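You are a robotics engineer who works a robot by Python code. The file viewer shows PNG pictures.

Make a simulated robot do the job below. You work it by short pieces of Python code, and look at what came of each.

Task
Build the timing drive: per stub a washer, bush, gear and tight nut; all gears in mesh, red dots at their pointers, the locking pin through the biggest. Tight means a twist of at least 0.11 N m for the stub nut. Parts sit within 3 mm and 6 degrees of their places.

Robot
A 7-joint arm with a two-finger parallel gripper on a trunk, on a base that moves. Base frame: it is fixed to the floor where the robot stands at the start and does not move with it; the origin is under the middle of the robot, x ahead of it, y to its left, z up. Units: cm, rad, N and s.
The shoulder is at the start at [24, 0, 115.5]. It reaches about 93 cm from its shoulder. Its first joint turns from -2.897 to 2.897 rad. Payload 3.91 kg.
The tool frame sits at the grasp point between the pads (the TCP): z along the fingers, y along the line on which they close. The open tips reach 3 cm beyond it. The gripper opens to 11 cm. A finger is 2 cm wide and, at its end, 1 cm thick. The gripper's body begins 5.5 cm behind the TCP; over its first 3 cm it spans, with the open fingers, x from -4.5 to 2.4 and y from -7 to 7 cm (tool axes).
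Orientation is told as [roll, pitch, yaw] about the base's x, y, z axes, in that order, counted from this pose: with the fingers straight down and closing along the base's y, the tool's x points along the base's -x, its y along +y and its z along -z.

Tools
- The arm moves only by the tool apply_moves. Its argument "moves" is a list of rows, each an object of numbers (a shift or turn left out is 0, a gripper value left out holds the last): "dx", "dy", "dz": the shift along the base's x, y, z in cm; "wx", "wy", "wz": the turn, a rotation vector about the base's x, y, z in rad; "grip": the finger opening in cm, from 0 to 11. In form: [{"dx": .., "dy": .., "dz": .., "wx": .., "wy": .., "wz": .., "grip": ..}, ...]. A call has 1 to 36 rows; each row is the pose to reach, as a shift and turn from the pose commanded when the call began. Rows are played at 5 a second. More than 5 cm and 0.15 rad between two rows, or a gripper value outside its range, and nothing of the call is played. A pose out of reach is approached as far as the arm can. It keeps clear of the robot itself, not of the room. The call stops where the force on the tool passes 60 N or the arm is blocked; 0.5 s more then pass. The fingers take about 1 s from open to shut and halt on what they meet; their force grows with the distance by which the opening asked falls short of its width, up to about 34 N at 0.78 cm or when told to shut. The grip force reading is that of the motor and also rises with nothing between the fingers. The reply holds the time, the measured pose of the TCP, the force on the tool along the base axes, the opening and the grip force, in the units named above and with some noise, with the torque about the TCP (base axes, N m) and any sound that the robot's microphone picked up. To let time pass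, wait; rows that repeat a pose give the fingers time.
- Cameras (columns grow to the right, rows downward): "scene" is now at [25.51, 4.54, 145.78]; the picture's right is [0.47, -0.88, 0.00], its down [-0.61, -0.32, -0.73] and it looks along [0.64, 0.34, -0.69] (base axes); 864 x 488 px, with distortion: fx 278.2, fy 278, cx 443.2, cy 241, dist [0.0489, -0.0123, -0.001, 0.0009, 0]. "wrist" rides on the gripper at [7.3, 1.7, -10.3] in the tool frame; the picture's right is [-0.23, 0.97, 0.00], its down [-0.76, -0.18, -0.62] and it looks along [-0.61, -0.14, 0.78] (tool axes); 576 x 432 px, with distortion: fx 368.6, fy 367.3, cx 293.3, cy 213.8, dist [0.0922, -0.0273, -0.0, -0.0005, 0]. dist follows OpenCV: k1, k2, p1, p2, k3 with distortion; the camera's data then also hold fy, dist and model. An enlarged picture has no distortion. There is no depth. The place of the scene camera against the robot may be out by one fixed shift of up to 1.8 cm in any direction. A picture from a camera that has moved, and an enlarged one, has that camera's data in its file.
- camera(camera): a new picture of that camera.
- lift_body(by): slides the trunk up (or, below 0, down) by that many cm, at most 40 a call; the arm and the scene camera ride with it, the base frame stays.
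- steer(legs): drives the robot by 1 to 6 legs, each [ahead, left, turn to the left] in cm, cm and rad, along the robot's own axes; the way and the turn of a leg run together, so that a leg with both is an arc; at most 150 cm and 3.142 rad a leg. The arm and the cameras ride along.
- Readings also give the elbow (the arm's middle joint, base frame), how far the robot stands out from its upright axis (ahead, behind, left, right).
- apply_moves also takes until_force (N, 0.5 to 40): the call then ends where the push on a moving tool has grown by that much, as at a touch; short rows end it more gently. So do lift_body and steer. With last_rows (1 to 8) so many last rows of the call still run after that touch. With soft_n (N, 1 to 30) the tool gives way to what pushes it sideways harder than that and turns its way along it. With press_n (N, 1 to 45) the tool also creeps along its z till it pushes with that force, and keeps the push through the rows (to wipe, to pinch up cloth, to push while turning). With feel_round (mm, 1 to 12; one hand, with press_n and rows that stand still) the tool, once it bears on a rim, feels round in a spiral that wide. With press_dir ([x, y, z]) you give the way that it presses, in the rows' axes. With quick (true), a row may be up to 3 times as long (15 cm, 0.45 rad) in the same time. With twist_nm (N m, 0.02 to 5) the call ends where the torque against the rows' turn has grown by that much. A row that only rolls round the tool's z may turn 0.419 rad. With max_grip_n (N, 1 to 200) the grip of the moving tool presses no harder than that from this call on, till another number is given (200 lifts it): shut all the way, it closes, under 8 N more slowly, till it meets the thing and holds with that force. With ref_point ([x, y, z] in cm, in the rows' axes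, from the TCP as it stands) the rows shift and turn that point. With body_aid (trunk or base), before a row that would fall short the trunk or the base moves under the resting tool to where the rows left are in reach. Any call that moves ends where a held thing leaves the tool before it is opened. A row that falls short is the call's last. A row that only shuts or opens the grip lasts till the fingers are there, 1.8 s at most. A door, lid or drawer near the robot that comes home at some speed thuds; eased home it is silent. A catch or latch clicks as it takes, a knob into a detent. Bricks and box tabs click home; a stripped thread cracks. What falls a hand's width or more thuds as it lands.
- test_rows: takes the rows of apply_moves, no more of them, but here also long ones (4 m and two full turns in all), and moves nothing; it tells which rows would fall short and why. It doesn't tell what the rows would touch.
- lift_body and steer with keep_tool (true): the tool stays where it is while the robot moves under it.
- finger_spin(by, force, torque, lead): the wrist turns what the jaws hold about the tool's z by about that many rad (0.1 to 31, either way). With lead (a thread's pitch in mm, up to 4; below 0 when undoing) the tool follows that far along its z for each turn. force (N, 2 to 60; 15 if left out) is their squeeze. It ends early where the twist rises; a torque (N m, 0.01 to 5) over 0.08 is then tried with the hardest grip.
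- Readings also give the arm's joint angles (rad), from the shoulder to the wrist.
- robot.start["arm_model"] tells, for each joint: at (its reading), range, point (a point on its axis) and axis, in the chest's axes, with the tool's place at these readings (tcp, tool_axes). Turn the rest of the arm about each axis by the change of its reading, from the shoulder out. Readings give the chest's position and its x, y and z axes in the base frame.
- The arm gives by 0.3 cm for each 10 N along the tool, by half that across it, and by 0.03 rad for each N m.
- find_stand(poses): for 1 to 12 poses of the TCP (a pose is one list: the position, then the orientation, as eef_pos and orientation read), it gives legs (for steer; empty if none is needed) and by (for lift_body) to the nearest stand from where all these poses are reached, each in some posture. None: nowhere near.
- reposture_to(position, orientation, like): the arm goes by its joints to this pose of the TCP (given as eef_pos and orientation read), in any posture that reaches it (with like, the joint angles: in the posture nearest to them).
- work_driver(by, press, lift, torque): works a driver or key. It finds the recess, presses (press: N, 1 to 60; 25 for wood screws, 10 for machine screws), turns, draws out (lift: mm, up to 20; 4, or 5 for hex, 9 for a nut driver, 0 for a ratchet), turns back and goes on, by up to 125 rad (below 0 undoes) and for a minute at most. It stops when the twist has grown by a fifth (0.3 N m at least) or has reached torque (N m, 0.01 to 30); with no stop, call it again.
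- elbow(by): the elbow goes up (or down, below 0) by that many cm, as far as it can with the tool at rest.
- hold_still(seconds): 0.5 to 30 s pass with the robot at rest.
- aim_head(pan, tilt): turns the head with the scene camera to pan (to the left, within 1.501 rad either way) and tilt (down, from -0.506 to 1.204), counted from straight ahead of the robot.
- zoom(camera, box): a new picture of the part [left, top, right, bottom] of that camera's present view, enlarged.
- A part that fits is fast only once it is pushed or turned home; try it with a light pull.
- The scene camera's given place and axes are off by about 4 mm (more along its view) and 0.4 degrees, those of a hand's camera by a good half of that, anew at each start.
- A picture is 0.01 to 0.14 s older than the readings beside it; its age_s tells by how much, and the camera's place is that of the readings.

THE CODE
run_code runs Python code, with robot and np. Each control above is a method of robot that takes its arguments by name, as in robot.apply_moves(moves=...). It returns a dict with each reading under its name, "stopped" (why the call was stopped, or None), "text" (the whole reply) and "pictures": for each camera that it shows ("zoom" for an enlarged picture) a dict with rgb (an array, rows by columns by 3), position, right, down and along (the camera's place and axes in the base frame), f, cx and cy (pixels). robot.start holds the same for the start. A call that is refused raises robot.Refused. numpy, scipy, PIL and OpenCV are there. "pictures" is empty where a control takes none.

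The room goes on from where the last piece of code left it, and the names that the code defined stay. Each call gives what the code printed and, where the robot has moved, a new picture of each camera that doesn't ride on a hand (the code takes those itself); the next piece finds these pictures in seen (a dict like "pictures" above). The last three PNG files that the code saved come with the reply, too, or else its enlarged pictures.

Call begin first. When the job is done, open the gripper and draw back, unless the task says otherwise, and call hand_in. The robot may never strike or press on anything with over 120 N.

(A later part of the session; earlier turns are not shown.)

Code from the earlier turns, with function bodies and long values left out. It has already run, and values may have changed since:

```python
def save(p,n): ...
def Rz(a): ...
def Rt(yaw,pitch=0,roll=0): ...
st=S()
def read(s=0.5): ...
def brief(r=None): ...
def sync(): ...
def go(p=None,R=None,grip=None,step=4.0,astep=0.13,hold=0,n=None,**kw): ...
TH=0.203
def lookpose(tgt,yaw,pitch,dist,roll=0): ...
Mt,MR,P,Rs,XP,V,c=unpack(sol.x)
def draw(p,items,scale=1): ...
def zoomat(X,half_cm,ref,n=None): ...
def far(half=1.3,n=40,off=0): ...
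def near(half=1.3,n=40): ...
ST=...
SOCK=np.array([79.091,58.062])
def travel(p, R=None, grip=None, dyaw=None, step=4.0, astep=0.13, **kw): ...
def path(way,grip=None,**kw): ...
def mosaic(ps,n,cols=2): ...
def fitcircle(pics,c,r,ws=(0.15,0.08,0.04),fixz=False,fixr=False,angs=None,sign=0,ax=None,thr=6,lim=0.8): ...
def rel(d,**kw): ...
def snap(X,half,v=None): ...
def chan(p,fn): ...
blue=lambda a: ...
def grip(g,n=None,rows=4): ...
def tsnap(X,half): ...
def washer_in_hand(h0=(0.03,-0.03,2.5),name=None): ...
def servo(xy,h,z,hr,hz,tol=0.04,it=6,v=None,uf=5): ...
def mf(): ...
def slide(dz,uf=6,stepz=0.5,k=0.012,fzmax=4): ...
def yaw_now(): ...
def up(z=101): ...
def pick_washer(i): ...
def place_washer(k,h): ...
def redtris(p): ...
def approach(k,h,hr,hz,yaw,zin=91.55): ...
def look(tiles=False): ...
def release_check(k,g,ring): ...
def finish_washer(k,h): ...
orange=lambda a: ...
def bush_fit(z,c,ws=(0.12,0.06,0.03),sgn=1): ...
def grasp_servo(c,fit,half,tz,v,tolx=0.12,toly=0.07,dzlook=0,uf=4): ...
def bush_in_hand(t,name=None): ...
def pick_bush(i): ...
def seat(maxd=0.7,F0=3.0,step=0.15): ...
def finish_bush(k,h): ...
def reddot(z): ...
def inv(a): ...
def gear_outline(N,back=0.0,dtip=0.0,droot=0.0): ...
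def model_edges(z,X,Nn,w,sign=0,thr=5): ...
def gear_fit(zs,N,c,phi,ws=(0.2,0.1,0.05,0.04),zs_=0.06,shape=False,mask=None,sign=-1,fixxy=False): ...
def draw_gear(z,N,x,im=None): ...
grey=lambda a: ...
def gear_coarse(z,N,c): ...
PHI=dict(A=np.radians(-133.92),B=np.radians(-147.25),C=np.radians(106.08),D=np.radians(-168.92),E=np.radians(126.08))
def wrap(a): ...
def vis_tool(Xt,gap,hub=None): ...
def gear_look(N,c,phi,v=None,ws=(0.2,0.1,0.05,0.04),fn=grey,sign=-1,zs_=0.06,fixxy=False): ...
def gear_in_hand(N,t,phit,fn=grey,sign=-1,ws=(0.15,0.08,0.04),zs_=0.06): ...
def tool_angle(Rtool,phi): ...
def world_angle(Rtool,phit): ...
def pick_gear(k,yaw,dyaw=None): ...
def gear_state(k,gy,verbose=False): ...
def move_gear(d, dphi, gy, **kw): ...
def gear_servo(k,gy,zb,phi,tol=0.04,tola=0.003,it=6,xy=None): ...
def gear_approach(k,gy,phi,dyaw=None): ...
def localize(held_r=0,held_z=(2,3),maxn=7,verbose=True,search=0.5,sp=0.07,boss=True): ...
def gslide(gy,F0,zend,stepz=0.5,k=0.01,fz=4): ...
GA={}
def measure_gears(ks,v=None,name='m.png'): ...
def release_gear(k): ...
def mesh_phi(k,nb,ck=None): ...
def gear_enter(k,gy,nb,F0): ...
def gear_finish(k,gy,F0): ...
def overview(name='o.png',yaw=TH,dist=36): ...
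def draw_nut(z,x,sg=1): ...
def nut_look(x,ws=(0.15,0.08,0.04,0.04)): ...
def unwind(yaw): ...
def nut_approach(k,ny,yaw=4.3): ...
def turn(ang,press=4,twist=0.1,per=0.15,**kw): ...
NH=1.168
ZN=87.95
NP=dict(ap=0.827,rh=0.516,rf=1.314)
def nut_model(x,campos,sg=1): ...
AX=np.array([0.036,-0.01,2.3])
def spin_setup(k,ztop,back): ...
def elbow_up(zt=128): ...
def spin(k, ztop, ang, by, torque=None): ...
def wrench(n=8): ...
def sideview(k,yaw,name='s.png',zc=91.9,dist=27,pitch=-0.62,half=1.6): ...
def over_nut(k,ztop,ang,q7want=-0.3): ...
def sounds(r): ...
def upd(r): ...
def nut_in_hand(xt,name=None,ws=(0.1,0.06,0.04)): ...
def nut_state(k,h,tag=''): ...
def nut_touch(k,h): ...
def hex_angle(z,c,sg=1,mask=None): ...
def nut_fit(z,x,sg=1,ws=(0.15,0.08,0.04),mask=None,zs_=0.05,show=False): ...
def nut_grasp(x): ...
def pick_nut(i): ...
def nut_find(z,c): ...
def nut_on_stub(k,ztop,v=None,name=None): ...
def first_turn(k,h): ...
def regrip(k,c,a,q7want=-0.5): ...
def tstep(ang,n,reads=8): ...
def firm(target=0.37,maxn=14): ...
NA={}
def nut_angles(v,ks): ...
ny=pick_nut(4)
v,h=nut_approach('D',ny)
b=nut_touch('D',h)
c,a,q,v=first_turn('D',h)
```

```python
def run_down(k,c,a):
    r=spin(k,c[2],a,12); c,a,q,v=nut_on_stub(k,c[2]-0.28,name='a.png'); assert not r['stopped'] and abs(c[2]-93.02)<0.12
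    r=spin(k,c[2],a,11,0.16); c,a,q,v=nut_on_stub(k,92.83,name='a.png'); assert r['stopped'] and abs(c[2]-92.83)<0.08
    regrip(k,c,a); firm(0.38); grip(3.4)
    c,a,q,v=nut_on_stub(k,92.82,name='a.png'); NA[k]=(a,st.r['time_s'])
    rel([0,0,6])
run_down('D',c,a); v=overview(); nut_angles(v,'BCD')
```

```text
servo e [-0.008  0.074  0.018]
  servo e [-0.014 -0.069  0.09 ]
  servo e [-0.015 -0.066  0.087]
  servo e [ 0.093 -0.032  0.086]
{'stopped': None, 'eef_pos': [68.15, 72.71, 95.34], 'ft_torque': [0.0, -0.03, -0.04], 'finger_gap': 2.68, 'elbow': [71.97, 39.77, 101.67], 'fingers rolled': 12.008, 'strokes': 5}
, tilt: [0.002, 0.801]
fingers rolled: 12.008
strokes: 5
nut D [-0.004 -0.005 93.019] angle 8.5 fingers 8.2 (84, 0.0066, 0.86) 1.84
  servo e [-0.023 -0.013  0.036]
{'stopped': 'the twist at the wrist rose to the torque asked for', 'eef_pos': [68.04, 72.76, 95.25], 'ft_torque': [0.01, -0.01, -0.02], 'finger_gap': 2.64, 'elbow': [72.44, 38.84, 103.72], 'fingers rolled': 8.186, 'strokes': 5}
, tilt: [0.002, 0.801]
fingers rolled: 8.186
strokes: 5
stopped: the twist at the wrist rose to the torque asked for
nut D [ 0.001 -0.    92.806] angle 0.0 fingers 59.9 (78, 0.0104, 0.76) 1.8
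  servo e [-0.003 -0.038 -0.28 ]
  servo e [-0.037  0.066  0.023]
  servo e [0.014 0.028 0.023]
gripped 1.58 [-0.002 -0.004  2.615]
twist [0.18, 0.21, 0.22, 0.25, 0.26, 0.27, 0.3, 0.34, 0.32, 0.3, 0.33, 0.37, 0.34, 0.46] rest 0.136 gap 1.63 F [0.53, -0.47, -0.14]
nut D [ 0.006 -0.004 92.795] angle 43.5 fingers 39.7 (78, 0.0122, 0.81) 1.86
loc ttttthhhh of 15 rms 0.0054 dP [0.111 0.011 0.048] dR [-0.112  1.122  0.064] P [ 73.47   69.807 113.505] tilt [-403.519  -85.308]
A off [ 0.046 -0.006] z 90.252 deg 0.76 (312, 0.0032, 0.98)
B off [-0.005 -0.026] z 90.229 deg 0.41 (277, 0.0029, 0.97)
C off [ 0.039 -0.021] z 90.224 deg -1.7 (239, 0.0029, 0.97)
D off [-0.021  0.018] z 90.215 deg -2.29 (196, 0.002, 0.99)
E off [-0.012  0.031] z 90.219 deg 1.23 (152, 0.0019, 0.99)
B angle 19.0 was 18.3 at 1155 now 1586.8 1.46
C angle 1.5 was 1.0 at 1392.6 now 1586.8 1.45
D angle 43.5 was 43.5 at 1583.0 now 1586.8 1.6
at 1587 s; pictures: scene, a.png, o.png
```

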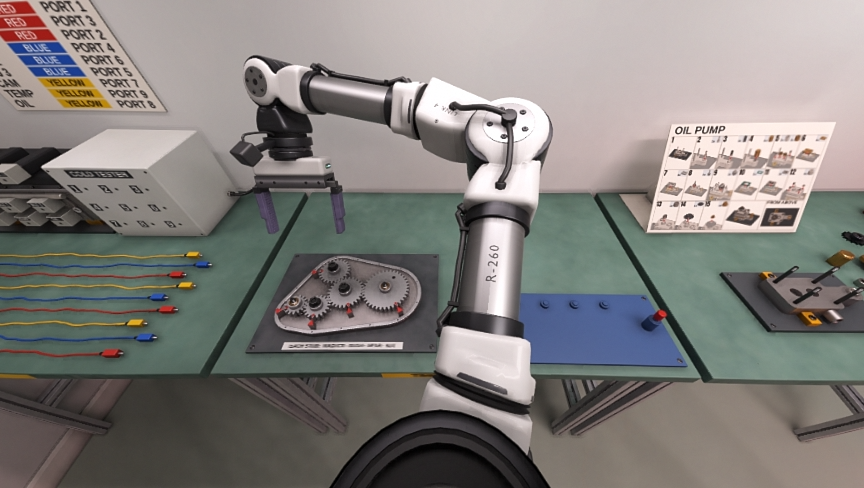

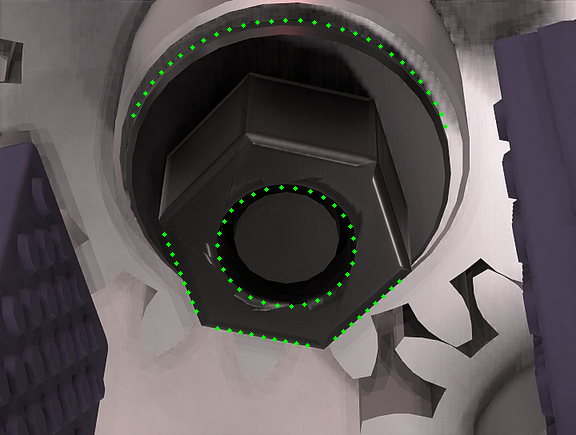

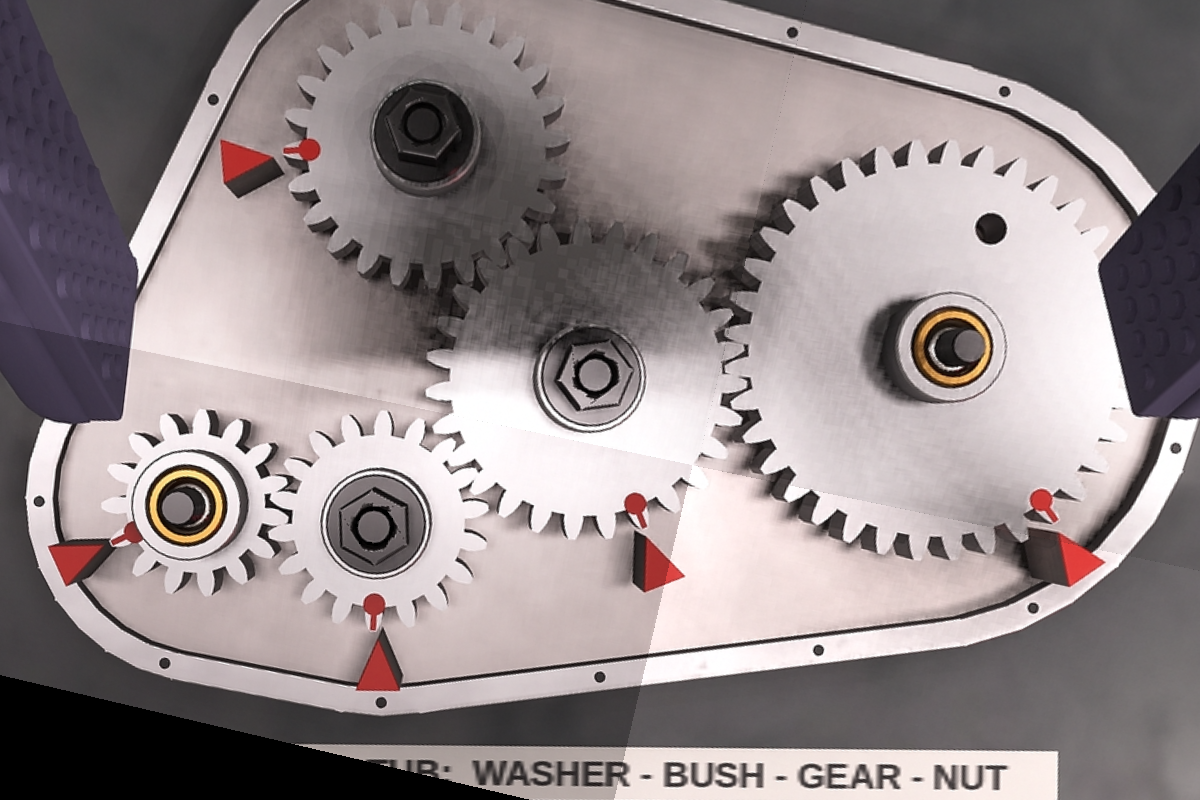

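```python
ny=pick_nut(1); v,h=nut_approach('E',ny); b=nut_touch('E',h)
assert b[2]<92.35, b
c,a,q,v=first_turn('E',h)
```

```text
hover [70.923 27.781 87.948  0.297] (62, 0.0146, 0.73, 1.31, 17.0, 22.2)
Traceback (most recent call last):
  File "code95", line 2, in <module>
    ny=pick_nut(1); v,h=nut_approach('E',ny); b=nut_touch('E',h)
  File "code89", line 30, in pick_nut
    v,z=snap([n[0],n[1],87.3],1.9); x,q=nut_find(z,[n[0],n[1],ZN]); print('hover',x,q); save(draw_nut(z,x),'h.png'); assert q[2]>0.75
                                                                                                                            ^^^^^^^^^
AssertionError
at 1594 s; pictures: scene, h.png
```

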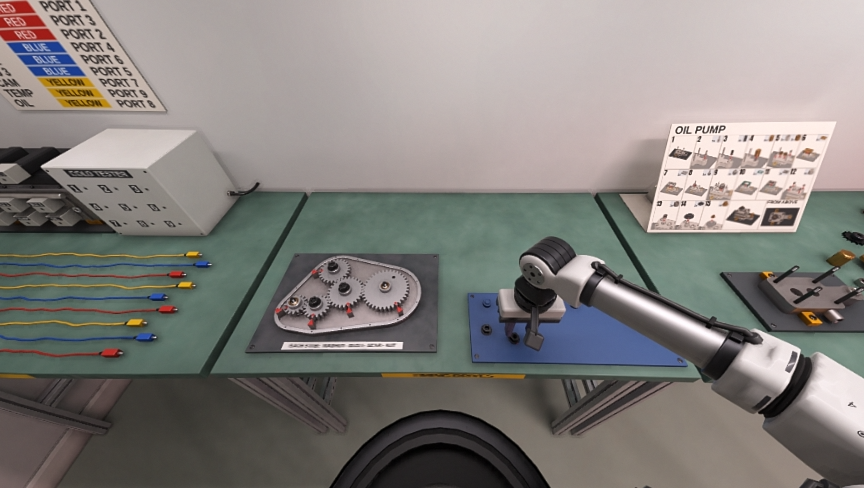

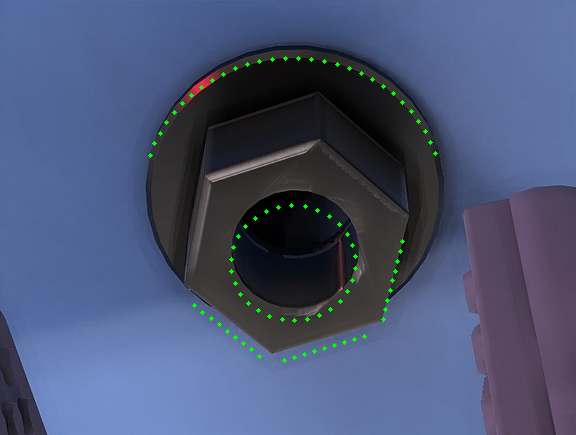

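```python
def nut_find(z,c):
    y,q=fitcircle([z],[c[0],c[1],c[2]-NH+0.04],NP['rf'],ws=(0.35,0.2,0.1,0.05),fixz=True,fixr=True,angs=near(1.4),sign=1)
    d=y[:2]-z['position'][:2]; d/=np.linalg.norm(d); best=None
    for s in (0,-0.12,0.1):
        x=np.array([*(y[:2]+s*d),c[2],0])
        for i in range(2):
            a,cf=hex_angle(z,x[:3]); x,q=nut_fit(z,[x[0],x[1],c[2],a],ws=(0.05,0.04))
        sc=q[0]*q[2]*cf
        if best is None or sc>best[0]: best=(sc,x.copy(),q,a,cf)
        if q[2]>0.93 and q[0]>78: break
    _,x,q,a,cf=best; a2=x[3]; x[3]=a
    return x,q+(cf,round(float(np.degrees(a)),1),round(float(np.degrees(a2)),1))
ny=pick_nut(1); v,h=nut_approach('E',ny); b=nut_touch('E',h)
assert b[2]<92.35, b
c,a,q,v=first_turn('E',h)
```

```text
hover [70.793 27.881 87.962  0.297] (87, 0.0066, 0.93, 1.82, 17.0, 17.2)
over [-0.033 -0.044  4.463] (85, 0.0075, 0.85, 1.66, 17.0, 16.9)
at [ 0.076 -0.029  2.407] deg 0.2 (86, 0.0089, 0.81, 1.69, 17.0, 16.8)
at [ 0.073 -0.034  2.309] deg 0.2 (87, 0.0095, 0.8, 1.67, 17.0, 17.2)
t 1607.4 p [70.82, 27.87, 90.32] o [0.002, -0.003, -0.225] F [-0.3, -0.2, 0.2] T [-0.02, -0.03, 0.03] gap 1.65 gf 18.9 stop None
in hand [ 0.067 -0.012  2.302  1.575] (57, 0.0051, 0.91)
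[0.162, 1.63, -1.478, 1.829, 1.655, -1.641, -2.428] [5.585, -0.524]
loc thh of 4 rms 0.0051 dP [-0.017 -0.054  0.082] dR [-0.481  0.297  0.181] P [67.32  77.714 96.939] tilt [-3.002  3.702]
align d [ 0.27  -0.179 -0.529]
  servo e [-0.05   0.031 -0.066]
  servo e [-0.047  0.029  0.048]
  servo e [-0.05   0.031 -0.049]
  servo e [-0.037 -0.07  -0.05 ]
  servo e [-0.059  0.035 -0.051]
  servo e [ 0.068 -0.047 -0.017]
  servo e [ 0.049  0.054 -0.016]
 bottom [-0.049 -0.051 92.842] F [0.48, -0.41, -0.08] T [-0.01, 0.03, -0.01] gap 1.65 thh
 bottom [ 0.049 -0.034 92.615] F [0.24, 0.17, -0.22] T [0.0, 0.01, 0.02] gap 1.65 thh
 bottom [ 0.046 -0.028 92.525] F [-0.41, 0.4, -0.55] T [-0.03, 0.0, 0.02] gap 1.65 thh
 bottom [ 0.042 -0.006 92.42 ] F [-2.73, 1.03, -0.04] T [0.04, 0.07, -0.02] gap 1.65 thh
 bottom [-0.001 -0.    92.274] F [-1.64, 2.96, -0.5] T [0.02, 0.04, 0.0] gap 1.65 thh
 bottom [-0.001 -0.001 92.273] F [-0.42, 3.05, 2.26] T [-0.01, 0.03, 0.0] gap 1.65 thh
 bottom [-0.001  0.001 92.273] F [-0.69, 2.06, 6.37] T [-0.02, 0.07, 0.05] gap 1.65 thh
 bottom [ 0.007 -0.001 92.223] F [-1.01, 2.63, 3.2] T [0.13, 0.04, 0.02] gap 1.65 th
 bottom [-0.001 -0.005 92.178] F [0.31, 4.37, 2.72] T [0.2, -0.01, 0.01] gap 1.65 thh
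 bottom [ 0.003  0.001 92.1  ] F [-1.24, 1.11, 4.04] T [-0.04, 0.04, -0.03] gap 1.65 tthhh
nut E [ 0.     0.    93.319] angle 36.0 fingers 35.4 (82, 0.0083, 0.83) 1.61
at 1652 s; pictures: scene, h.png, a.png
```

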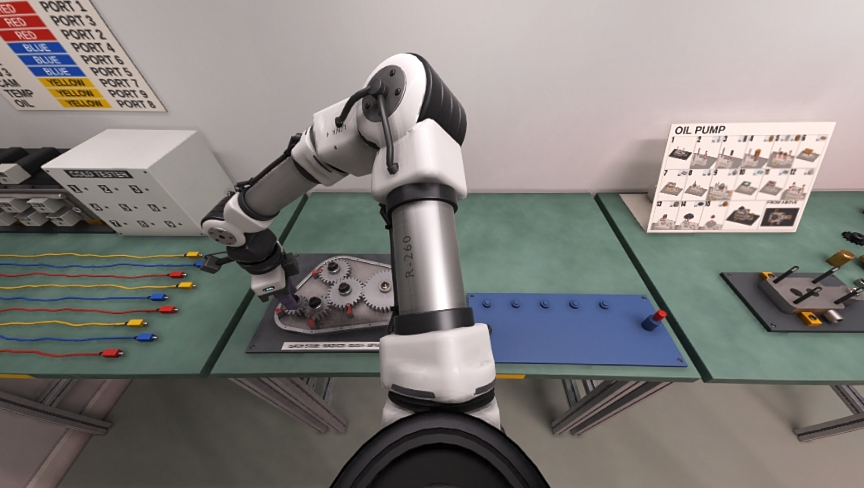

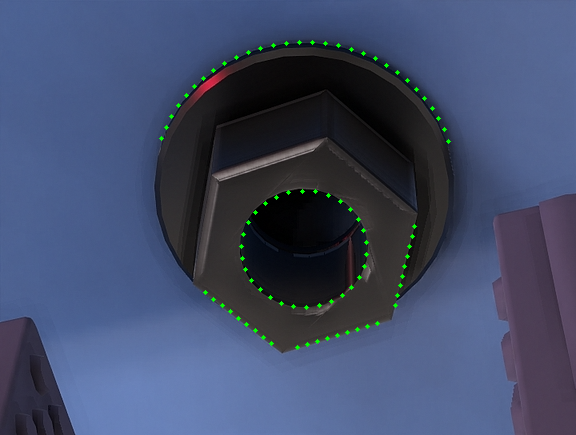

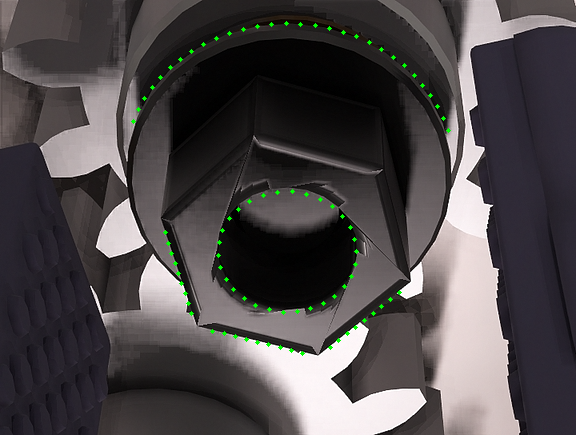

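```python
run_down('E',c,a); v=overview(); nut_angles(v,'BCDE')
z=zoomat([*SOCK,90.23],1.2,v['fc']); hc,q=fitcircle([z],[*SOCK,90.23],0.42,ws=(0.15,0.08,0.04),fixz=True,sign=1); print('hole-socket',hc[:2]-SOCK,hc[3],q)
```

```text
servo e [-0.091  0.124  0.119]
  servo e [0.017 0.016 0.071]
{'stopped': None, 'eef_pos': [67.6, 77.5, 95.31], 'ft_torque': [0.01, 0.02, 0.01], 'finger_gap': 2.65, 'elbow': [71.07, 44.29, 101.97], 'fingers rolled': 12.008, 'strokes': 5}
, tilt: [0.002, 0.801]
fingers rolled: 12.008
strokes: 5
nut E [-0.001 -0.001 93.015] angle 8.5 fingers 8.4 (84, 0.0065, 0.89) 1.93
  servo e [-0.042 -0.018  0.023]
{'stopped': 'the twist at the wrist rose to the torque asked for', 'eef_pos': [67.56, 77.52, 95.33], 'ft_torque': [-0.02, -0.03, 0.01], 'finger_gap': 2.64, 'elbow': [72.28, 43.79, 103.8], 'fingers rolled': 8.203, 'strokes': 5}
, tilt: [0.002, 0.801]
fingers rolled: 8.203
strokes: 5
stopped: the twist at the wrist rose to the torque asked for
nut E [-0.002  0.001 92.809] angle 1.0 fingers 0.4 (80, 0.0077, 0.76) 1.9
  servo e [ 0.024  0.187 -0.305]
  servo e [-0.036 -0.081 -0.006]
  servo e [ 0.069 -0.056 -0.109]
  servo e [ 0.049  0.041 -0.025]
gripped 1.59 [-0.003  0.004  2.636]
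twist [0.22, 0.19, 0.23, 0.18, 0.26, 0.25, 0.27, 0.3, 0.35, 0.36, 0.28, 0.42] rest 0.094 gap 1.62 F [0.37, -0.23, -0.08]
nut E [ 0.005 -0.002 92.787] angle 55.0 fingers 52.5 (82, 0.0103, 0.78) 1.92
loc ttttthhhh of 16 rms 0.0053 dP [ 0.     0.039 -0.018] dR [-1.135  1.428  0.716] P [ 73.672  69.644 113.612] tilt [-401.041  -83.681]
A off [ 0.047 -0.008] z 90.244 deg 0.76 (319, 0.0029, 0.99)
B off [-0.004 -0.026] z 90.23 deg 0.42 (278, 0.0034, 0.97)
C off [ 0.041 -0.024] z 90.226 deg -1.73 (248, 0.0033, 0.98)
D off [-0.04   0.001] z 90.22 deg -1.34 (193, 0.0017, 1.0)
E off [-0.008  0.036] z 90.219 deg -0.8 (155, 0.0018, 1.0)
B angle 19.0 was 18.3 at 1155 now 1787.6 1.42
C angle 1.5 was 1.0 at 1392.6 now 1787.6 1.42
D angle 43.5 was 43.5 at 1583.0 now 1787.6 1.63
E angle 55.0 was 55.0 at 1783.2 now 1787.6 1.73
hole-socket [0.073 0.037] 0.4269368547191349 (72, 0.0006, 1.0)
at 1788 s; pictures: scene, a.png, o.png
```

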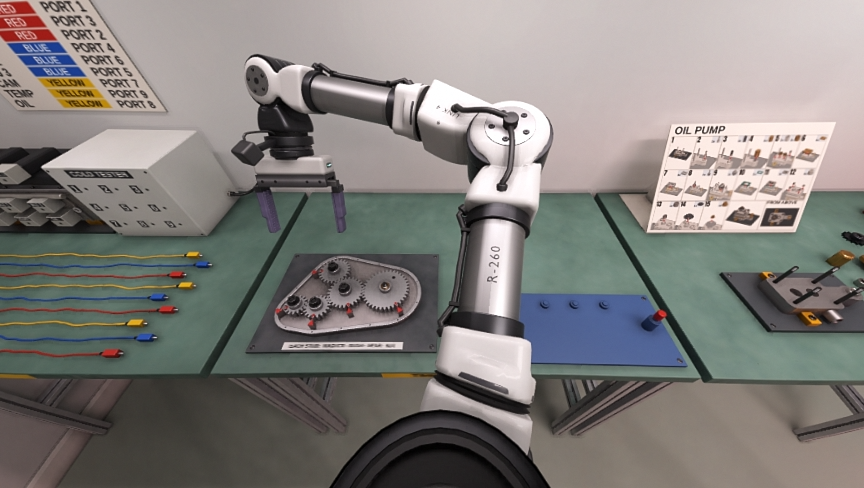

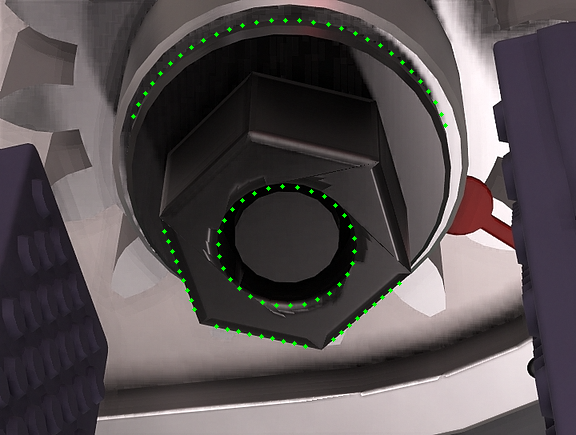

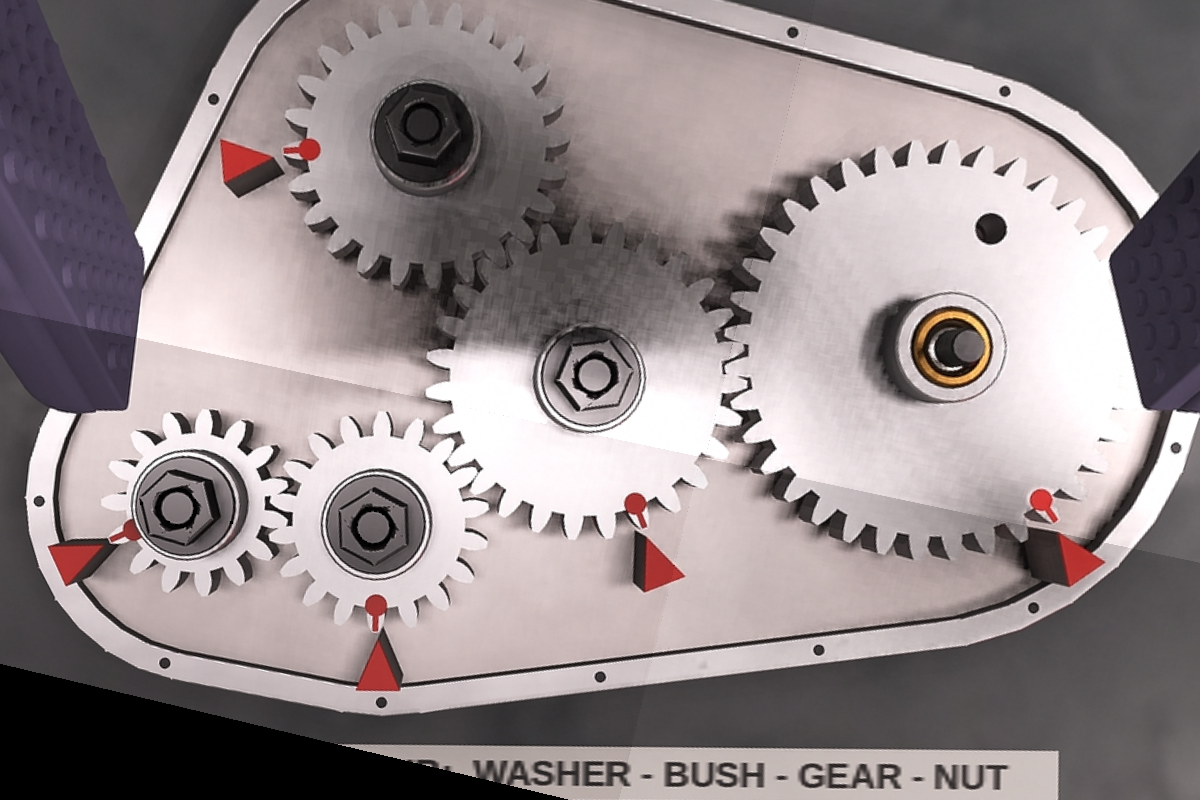

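```python
ny=pick_nut(0); v,h=nut_approach('A',ny); b=nut_touch('A',h)
assert b[2]<92.35, b
c,a,q,v=first_turn('A',h); print(st.r['elbow'],st.r['joint angles'])
```

```text
hover [71.534 33.936 87.959  0.175] (87, 0.007, 0.86, 1.86, 10.0, 10.1)
over [-0.09   0.124  4.263] (85, 0.0078, 0.93, 1.64, 10.0, 9.9)
at [0.114 0.064 2.419] deg 0.1 (82, 0.0069, 0.91, 1.6, 10.0, 10.1)
at [0.072 0.043 2.388] deg 0.2 (86, 0.0133, 0.7, 1.64, 10.0, 10.2)
Traceback (most recent call last):
  File "code98", line 2, in <module>
    ny=pick_nut(0); v,h=nut_approach('A',ny); b=nut_touch('A',h)
  File "code89", line 35, in pick_nut
    return nut_grasp(x)
  File "code89", line 19, in nut_grasp
    print('at',t,'deg',round(np.degrees(ea),1),q); assert q[2]>0.7
                                                          ^^^^^^^^
AssertionError
at 1800 s; pictures: scene, h.png
```

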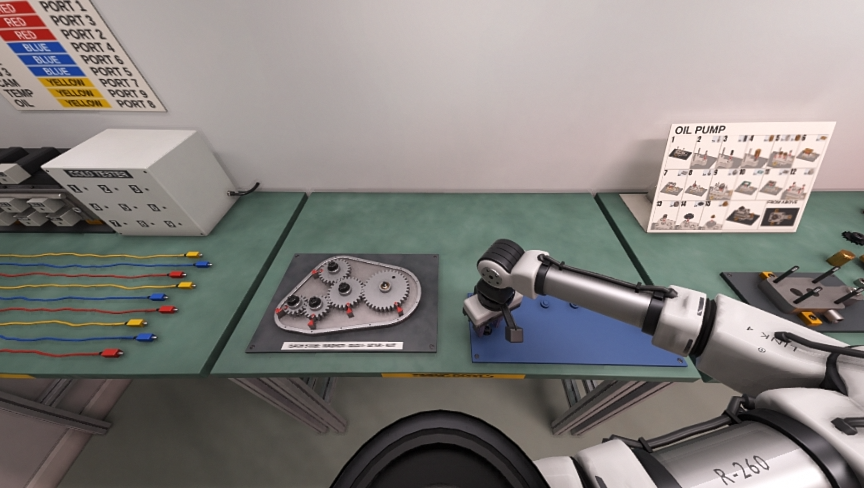

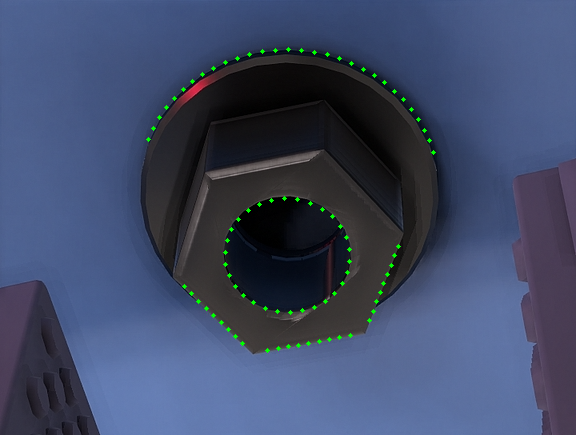

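```python
NP['rh']=0.526
ny=nut_grasp(np.array([71.53,33.94,ZN,0.175])); v,h=nut_approach('A',ny); b=nut_touch('A',h)
assert b[2]<92.35, b
c,a,q,v=first_turn('A',h); print(st.r['elbow'],st.r['joint angles'])
```

```text
at [0.085 0.051 2.384] deg 0.2 (84, 0.0055, 0.85, 1.64, 10.0, 10.5)
at [0.011 0.004 2.258] deg 0.1 (84, 0.0055, 0.92, 1.64, 10.0, 10.4)
t 1803.5 p [71.5, 33.87, 90.17] o [-0.001, -0.001, 0.7] F [0.5, 0.6, -0.2] T [0.0, 0.0, 0.01] gap 1.64 gf 19.1 stop None
in hand [-0.005 -0.006  2.268  1.577] (52, 0.0055, 0.88)
[0.71, 1.648, -1.452, 2.072, 1.693, -1.635, -2.733] [5.76, -0.175]
loc thhhh of 7 rms 0.0039 dP [ 0.05   0.027 -0.026] dR [ 0.185  0.245 -1.153] P [75.66  58.996 97.083] tilt [0.894 0.983]
align d [-0.057 -0.068 -0.707]
  servo e [0.08  0.058 0.038]
  servo e [ 0.083  0.058 -0.059]
  servo e [-0.004 -0.061  0.054]
  servo e [-0.002 -0.059  0.051]
  servo e [-0.017 -0.009  0.061]
 bottom [ 0.016  0.014 92.773] F [-0.17, -0.22, -0.3] T [-0.01, 0.01, -0.01] gap 1.64 thhhh
 bottom [ 0.038 -0.085 92.666] F [0.03, 0.1, -0.35] T [0.0, 0.0, 0.0] gap 1.64 thhhh
 bottom [ 0.052 -0.011 92.413] F [-1.31, 0.77, -0.29] T [0.01, 0.05, 0.03] gap 1.64 thhhh
 bottom [ 0.015  0.012 92.291] F [-1.02, 0.47, -0.9] T [0.0, 0.04, 0.01] gap 1.64 thhhh
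 bottom [ 0.016  0.013 92.29 ] F [-0.81, 0.77, 2.34] T [0.01, 0.09, -0.02] gap 1.64 thhhh
 bottom [ 0.019  0.012 92.288] F [-0.37, 0.93, 4.58] T [0.02, 0.08, 0.03] gap 1.64 thhhh
 bottom [ 0.026 -0.022 92.265] F [0.11, 1.09, 2.98] T [-0.02, 0.01, 0.05] gap 1.64 thh
 bottom [-0.017 -0.009 92.198] F [-2.57, -0.3, 3.74] T [0.03, -0.02, 0.01] gap 1.64 thh
 bottom [ 0.002  0.015 92.169] F [-2.89, -0.94, 3.61] T [-0.01, 0.02, 0.03] gap 1.64 thhhh
nut A [-0.004 -0.001 93.304] angle 35.5 fingers 35.4 (85, 0.0038, 0.94) 1.91
[69.98, 27.15, 132.22] [0.618, 2.044, -1.904, 2.073, 1.873, -1.079, 2.45]
at 1842 s; pictures: scene, a.png
```

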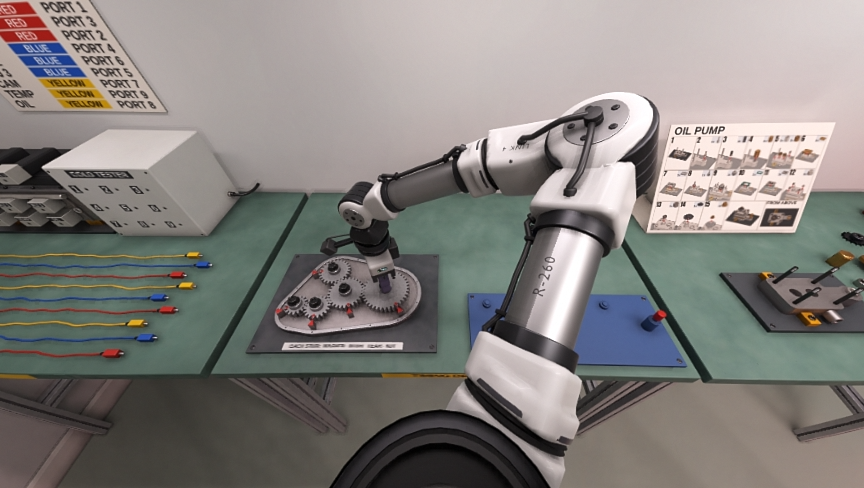

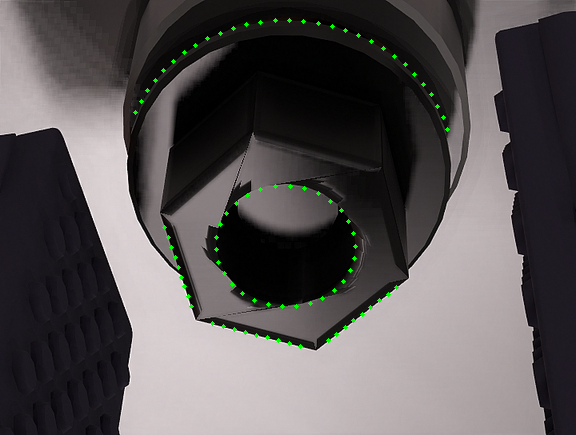

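```python
run_down('A',c,a); v=overview(); nut_angles(v,'ABCDE')
def hole(v):
    z=zoomat([*SOCK,90.23],1.2,v['fc']); hc,q=fitcircle([z],[*SOCK,90.23],0.42,ws=(0.2,0.1,0.04),fixz=True,sign=1); print('hole-socket',hc[:2]-SOCK,hc[3],q); return hc,z
hc,z=hole(v)
```

```text
servo e [-0.042 -0.027  0.043]
{'stopped': None, 'eef_pos': [75.55, 58.95, 95.76], 'ft_torque': [-0.04, 0.04, -0.01], 'finger_gap': 2.78, 'elbow': [70.07, 26.26, 102.43], 'fingers rolled': 12.008, 'strokes': 5}
, tilt: [0.002, 0.801]
fingers rolled: 12.008
strokes: 5
nut A [-0.005 -0.007 93.017] angle 8.5 fingers 8.1 (86, 0.0048, 0.94) 1.94
  servo e [-0.097 -0.058 -0.382]
  servo e [-0.023  0.009  0.072]
{'stopped': 'the twist at the wrist rose to the torque asked for', 'eef_pos': [75.64, 59.01, 96.1], 'ft_torque': [0.01, 0.02, -0.02], 'finger_gap': 2.75, 'elbow': [71.91, 23.29, 112.53], 'fingers rolled': 8.221, 'strokes': 5}
, tilt: [0.002, 0.801]
fingers rolled: 8.221
strokes: 5
stopped: the twist at the wrist rose to the torque asked for
nut A [-0.001  0.003 92.814] angle 59.0 fingers 58.5 (84, 0.0051, 0.89) 1.8
  servo e [ 0.007 -0.076 -0.712]
  servo e [0.057 0.047 0.04 ]
  servo e [-0.045  0.027  0.042]
gripped 1.61 [0.001 0.002 1.552]
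twist [0.15, 0.1, 0.22, 0.26, 0.26, 0.3, 0.31, 0.31, 0.37, 0.34, 0.42] rest 0.111 gap 1.64 F [-0.8, -0.46, -2.91]
nut A [ 0.    -0.001 92.778] angle 59.0 fingers 55.9 (84, 0.0054, 0.92) 1.82
loc ttttthhhh of 15 rms 0.0053 dP [ 0.047  0.075 -0.013] dR [-0.358  0.067  1.136] P [ 73.529  69.601 113.653] tilt [-399.156  -82.144]
A off [ 0.041 -0.012] z 90.233 deg 1.65 (93, 0.01, 0.8)
B off [ 0.021 -0.019] z 90.232 deg 1.58 (282, 0.0029, 0.98)
C off [ 0.044 -0.023] z 90.223 deg -1.72 (240, 0.0025, 0.97)
D off [-0.038  0.002] z 90.221 deg -1.35 (196, 0.0017, 1.0)
E off [-0.005  0.037] z 90.22 deg -0.81 (152, 0.0016, 1.0)
A angle 58.5 was 59.0 at 1977.5 now 1980.5 1.47
B angle 19.0 was 18.3 at 1155 now 1980.5 1.42
C angle 1.5 was 1.0 at 1392.6 now 1980.5 1.43
D angle 43.5 was 43.5 at 1583.0 now 1980.5 1.62
E angle 55.0 was 55.0 at 1783.2 now 1980.5 1.76
hole-socket [ 0.033 -0.093] 0.42664434375694144 (72, 0.0007, 1.0)
at 1980 s; pictures: scene, a.png, o.png
```

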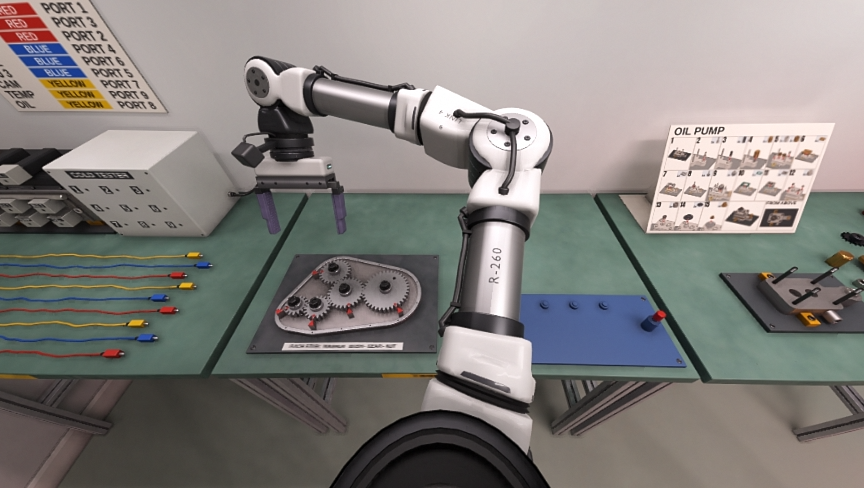

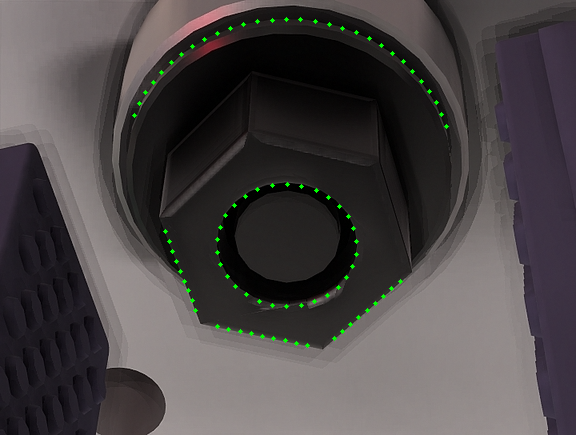

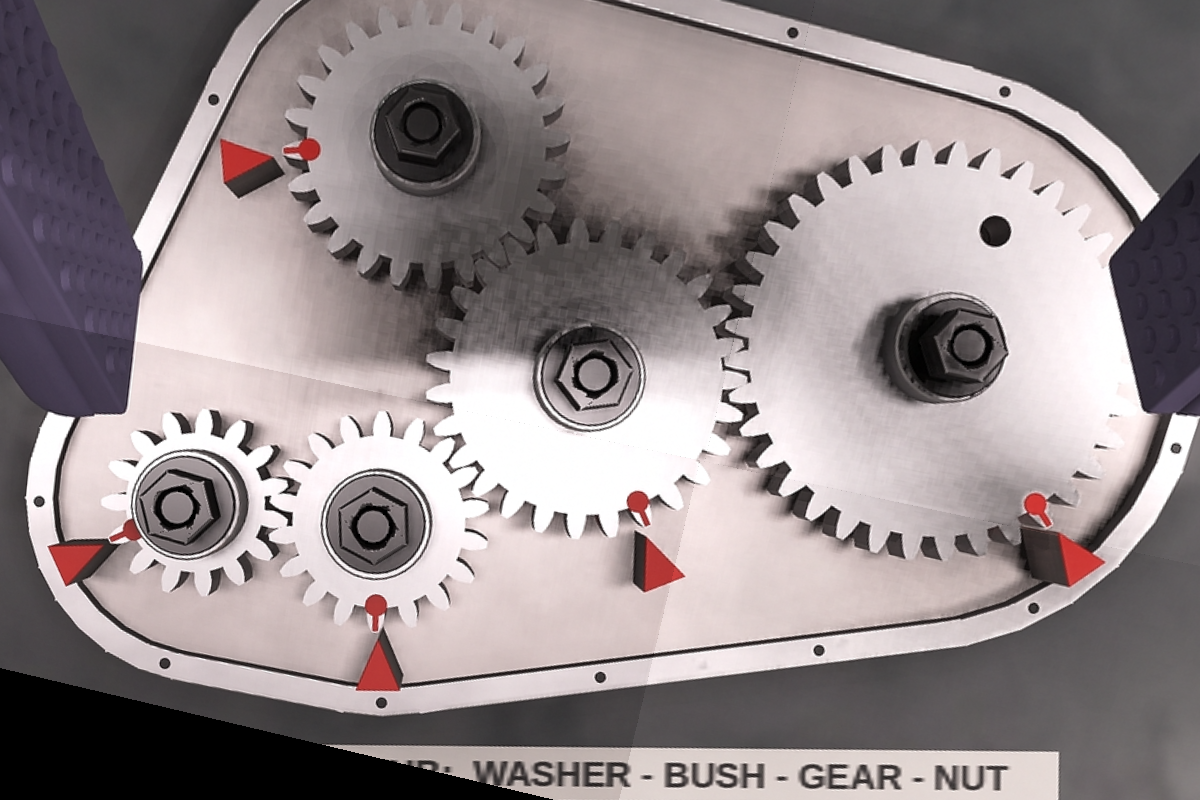

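```python
GA['A'][3]=PHI['A']-np.radians(1.3); measure_gears('A',v,name=None)
go([76,62,104],Rt(TH+0.6)); r=travel([*ST['A'],103],Rt(np.radians(160)),grip=4.2); elbow_up()
go([*ST['A'],96.6],until_force=4); HB=np.array([0.03,-0.02,3.3])
v=servo(ST['A']+[0.02,0],HB,93.3,0,(2,3),tol=0.1,it=3)
r=rel([0,0,-3.07],until_force=4,step=0.6); assert not r['stopped']
v=servo(ST['A']+[0.02,0],HB,90.23,1.45,(0.6,3.3),tol=0.07,it=4); hc,z=hole(v)
grip(0,20,rows=6); brief(); v=localize(1.45,(0.6,3.3)); hc,z=hole(v); save(v['fc'],'w.png')
```

```text
A off [ 0.043 -0.01 ] z 90.236 deg -1.37 (322, 0.0029, 0.99)
  servo e [ 0.122 -0.169  0.086]
  servo e [-0.027  0.007 -0.018]
  servo e [-0.159 -0.001  0.012]
  servo e [-0.063  0.016  0.002]
hole-socket [ 0.003 -0.044] 0.43053520317272637 (42, 0.0007, 1.0)
t 1996.6 p [75.63, 59.0, 93.57] o [0.001, -0.004, 2.794] F [0.7, -0.9, -0.6] T [-0.01, -0.01, 0.03] gap 2.87 gf 20.3 stop None
loc thh of 4 rms 0.0063 dP [ 0.056 -0.022  0.001] dR [-0.183 -0.286 -0.477] P [75.663 58.916 93.521] tilt [-4.538  0.505]
hole-socket [ 0.001 -0.051] 0.43068751711583614 (43, 0.0007, 0.98)
at 1997 s; pictures: scene, w.png
```

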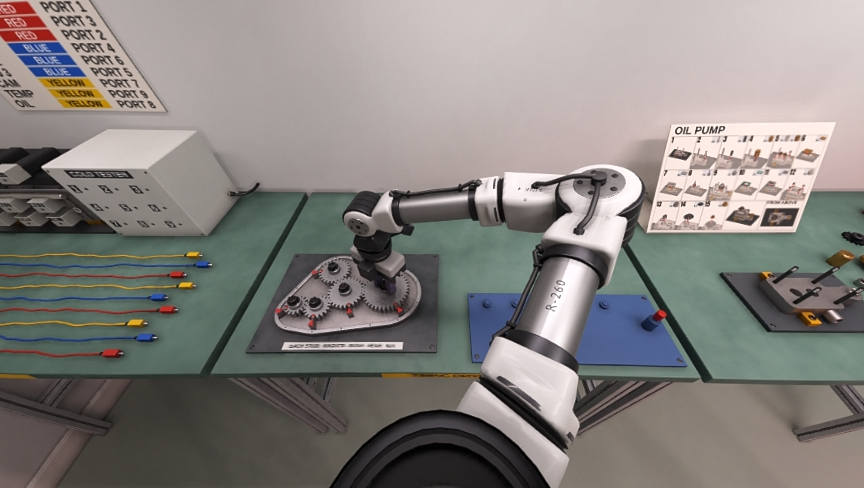

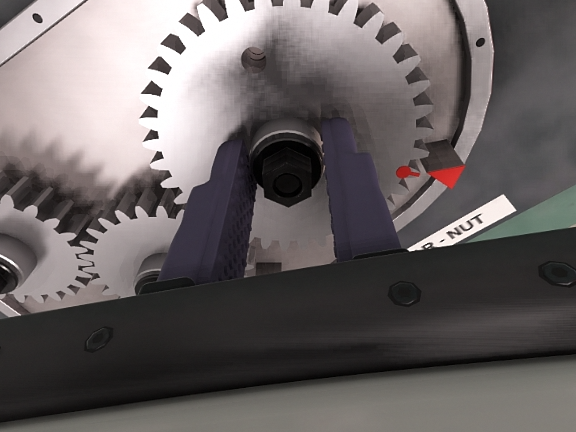

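```python
r=upd(robot.apply_moves(moves=[dict(wz=0.007*(i+1)) for i in range(3)],twist_nm=0.3)); sync(); brief()
v=localize(1.45,(0.6,3.3)); hc,z=hole(v)
grip(4.2); r=rel([0,0,5],until_force=4,step=1); rel([0,0,4]); go(st.cp,Rt(TH+0.3))
def downhole():
    R=Rt(TH,0.45); p=np.array([*SOCK,114.])-R@Mt; go(p,R,grip=11); v=localize(maxn=9); hc,z=hole(v); z=zoomat([*SOCK,90.23],1.0,v['fc'])
    return v,z
v,z=downhole(); measure_gears('ABCDE',v,name=None) if False else None
mosaic([z,draw(z,[([*SOCK,88.73],0.43),([*SOCK,90.23],0.427)])],'z.png')
```

```text
t 1997.9 p [75.62, 58.97, 93.57] o [0.0, -0.005, 2.807] F [0.2, 1.7, -0.7] T [0.02, 0.01, -0.09] gap 2.87 gf 20.8 stop None
loc thh of 4 rms 0.0062 dP [ 0.064 -0.078 -0.077] dR [ 0.086 -0.493  1.3  ] P [75.648 58.875 93.522] tilt [-4.664  2.001]
hole-socket [ 0.002 -0.027] 0.43053937670166426 (42, 0.0008, 1.0)
loc hhhh of 4 rms 0.0047 dP [ 0.051  0.025 -0.018] dR [0.017 0.066 0.726] P [ 81.431  56.723 101.921] tilt [-427.779  -89.349]
hole-socket [ 0.007 -0.046] 0.4277850201344444 (72, 0.0006, 1.0)
at 2009 s; pictures: scene, z.png
```

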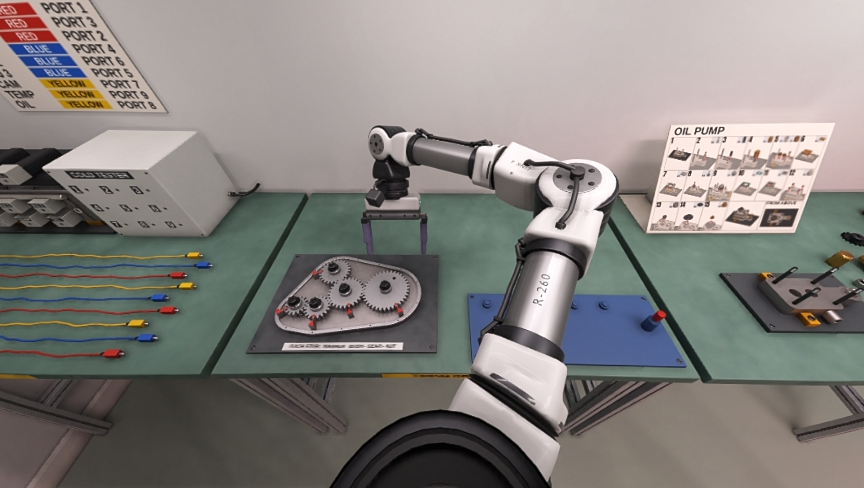

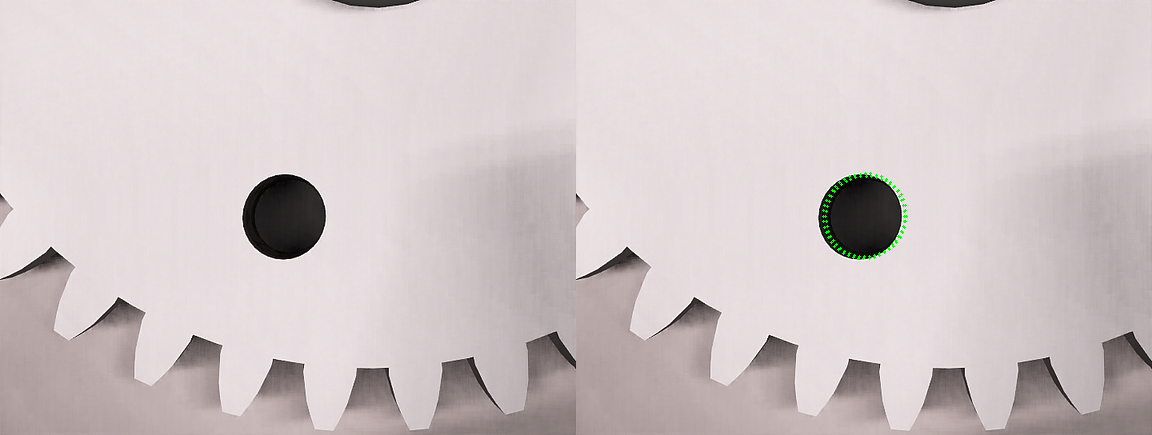

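```python
PIN=np.array([80.1,-1.55,92.2])
go(st.cp+[0,0,3],Rt(TH)); pv=[]
p,R=lookpose([*PIN[:2],90.5],TH,-0.3,26); print(p); travel([p[0],p[1],105],Rt(TH),grip=9); go(p,R); v=look(); pv.append(zoomat([*PIN[:2],90],2.8,v['fc']))
p,R=lookpose([*PIN[:2],91],TH-1.5,-0.1,22); print(p); go(p,R); v=look(); pv.append(zoomat([*PIN[:2],90.5],2.8,v['fc']))
p,R=lookpose([*PIN[:2],91],TH+1.3,-0.1,22); print(p); go([*PIN[:2],104],Rt(TH)); go(p,R); v=look(); pv.append(zoomat([*PIN[:2],90.5],2.8,v['fc']))
redch=lambda a: a[...,0]-a[...,2]
pr=[chan(z,redch) for z in pv]
t,q=fitcircle(pr,PIN,0.72,ws=(0.25,0.12,0.06,0.04),angs=far(1.3),sign=-1); print('top',t,q)
bt,q=fitcircle(pr,[t[0],t[1],90.3],0.8,ws=(0.4,0.2,0.1,0.05),angs=near(1.2),sign=-1); print('head bottom',bt,q)
mosaic([draw(z,[(t[:3],t[3]),(bt[:3],bt[3])]) for z in pv],'m.png',3)
```

```text
[ 72.533  -2.208 101.815]
[ 79.733   1.544 100.187]
[ 79.409  -4.588 100.187]
top [80.059 -1.444 92.755  0.788] (111, 0.0045, 0.82)
head bottom [79.943 -1.507 90.074  0.37 ] (105, 0.014, 0.65)
at 2025 s; pictures: scene, m.png
```

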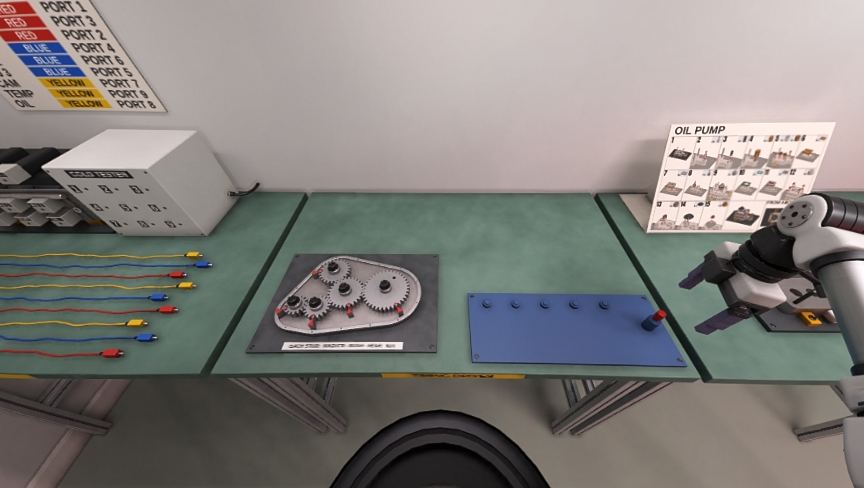

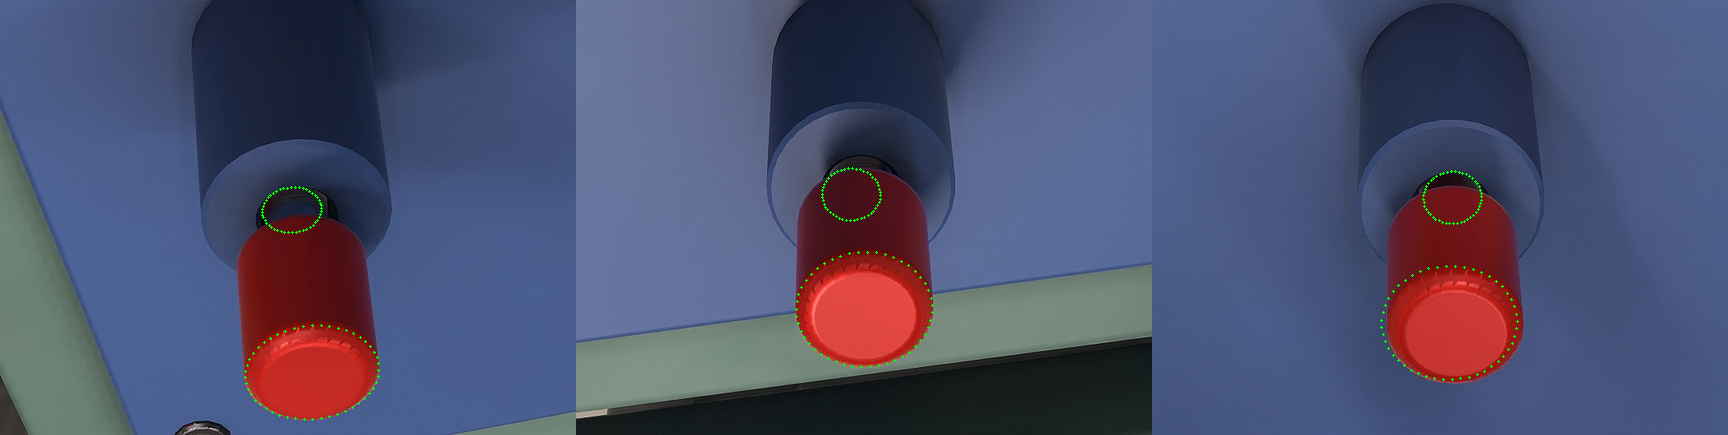

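```python
PT=np.array([80.06,-1.46,92.76])
def pin_top(z,c,sg=1):
    y,q=fitcircle([chan(z,redch)],c,0.79,ws=(0.3,0.15,0.06,0.04),fixz=True,fixr=True,angs=far(1.3),sign=-1); return y[:3],q
go([*PT[:2],103],Rt(TH),grip=3.0); elbow_up(122); go([*PT[:2],97.4],until_force=4)
v,z=snap(PT,2.0); c,q=pin_top(z,PT); print(c,q,v['P']); assert q[2]>0.8
t,c,v,z=grasp_servo(c,lambda z,c: pin_top(z,[c[0],c[1],PT[2]]),2.0,1.6,v,dzlook=-0.8,tolx=0.08)
im1=draw(z,[(c,0.79)])
grip(0,30,rows=6); brief(); assert 1.4<st.r['finger_gap']<1.65
for i in range(5):
    r=rel([0,0,1.0],until_force=8,step=0.5); print(r['stopped'],r['ft_force']); assert not r['stopped']
rel([0,0,3]); f,z=tsnap([0,0,4.5],3.0); mosaic([im1,z],'m.png'); print(mf())
```

```text
[79.956 -1.44  92.76 ] (40, 0.0011, 1.0) [80.256 -1.545 97.377]
at [-0.196 -0.08   1.523] (40, 0.0022, 1.0)
at [0.032 0.026 1.483] (40, 0.0011, 1.0)
t 2037.8 p [80.1, -1.41, 94.22] o [0.002, -0.002, 0.204] F [-0.2, 0.4, -0.4] T [0.03, 0.02, -0.02] gap 1.47 gf 24.8 stop None
None [-0.6, 0.6, -0.7]
None [0.0, 0.6, -0.3]
None [-0.1, 0.0, -0.4]
None [-0.3, 1.4, -0.1]
None [0.0, -0.7, -0.3]
[-0.19 -0.04 -0.62]
at 2043 s; pictures: scene, m.png
```

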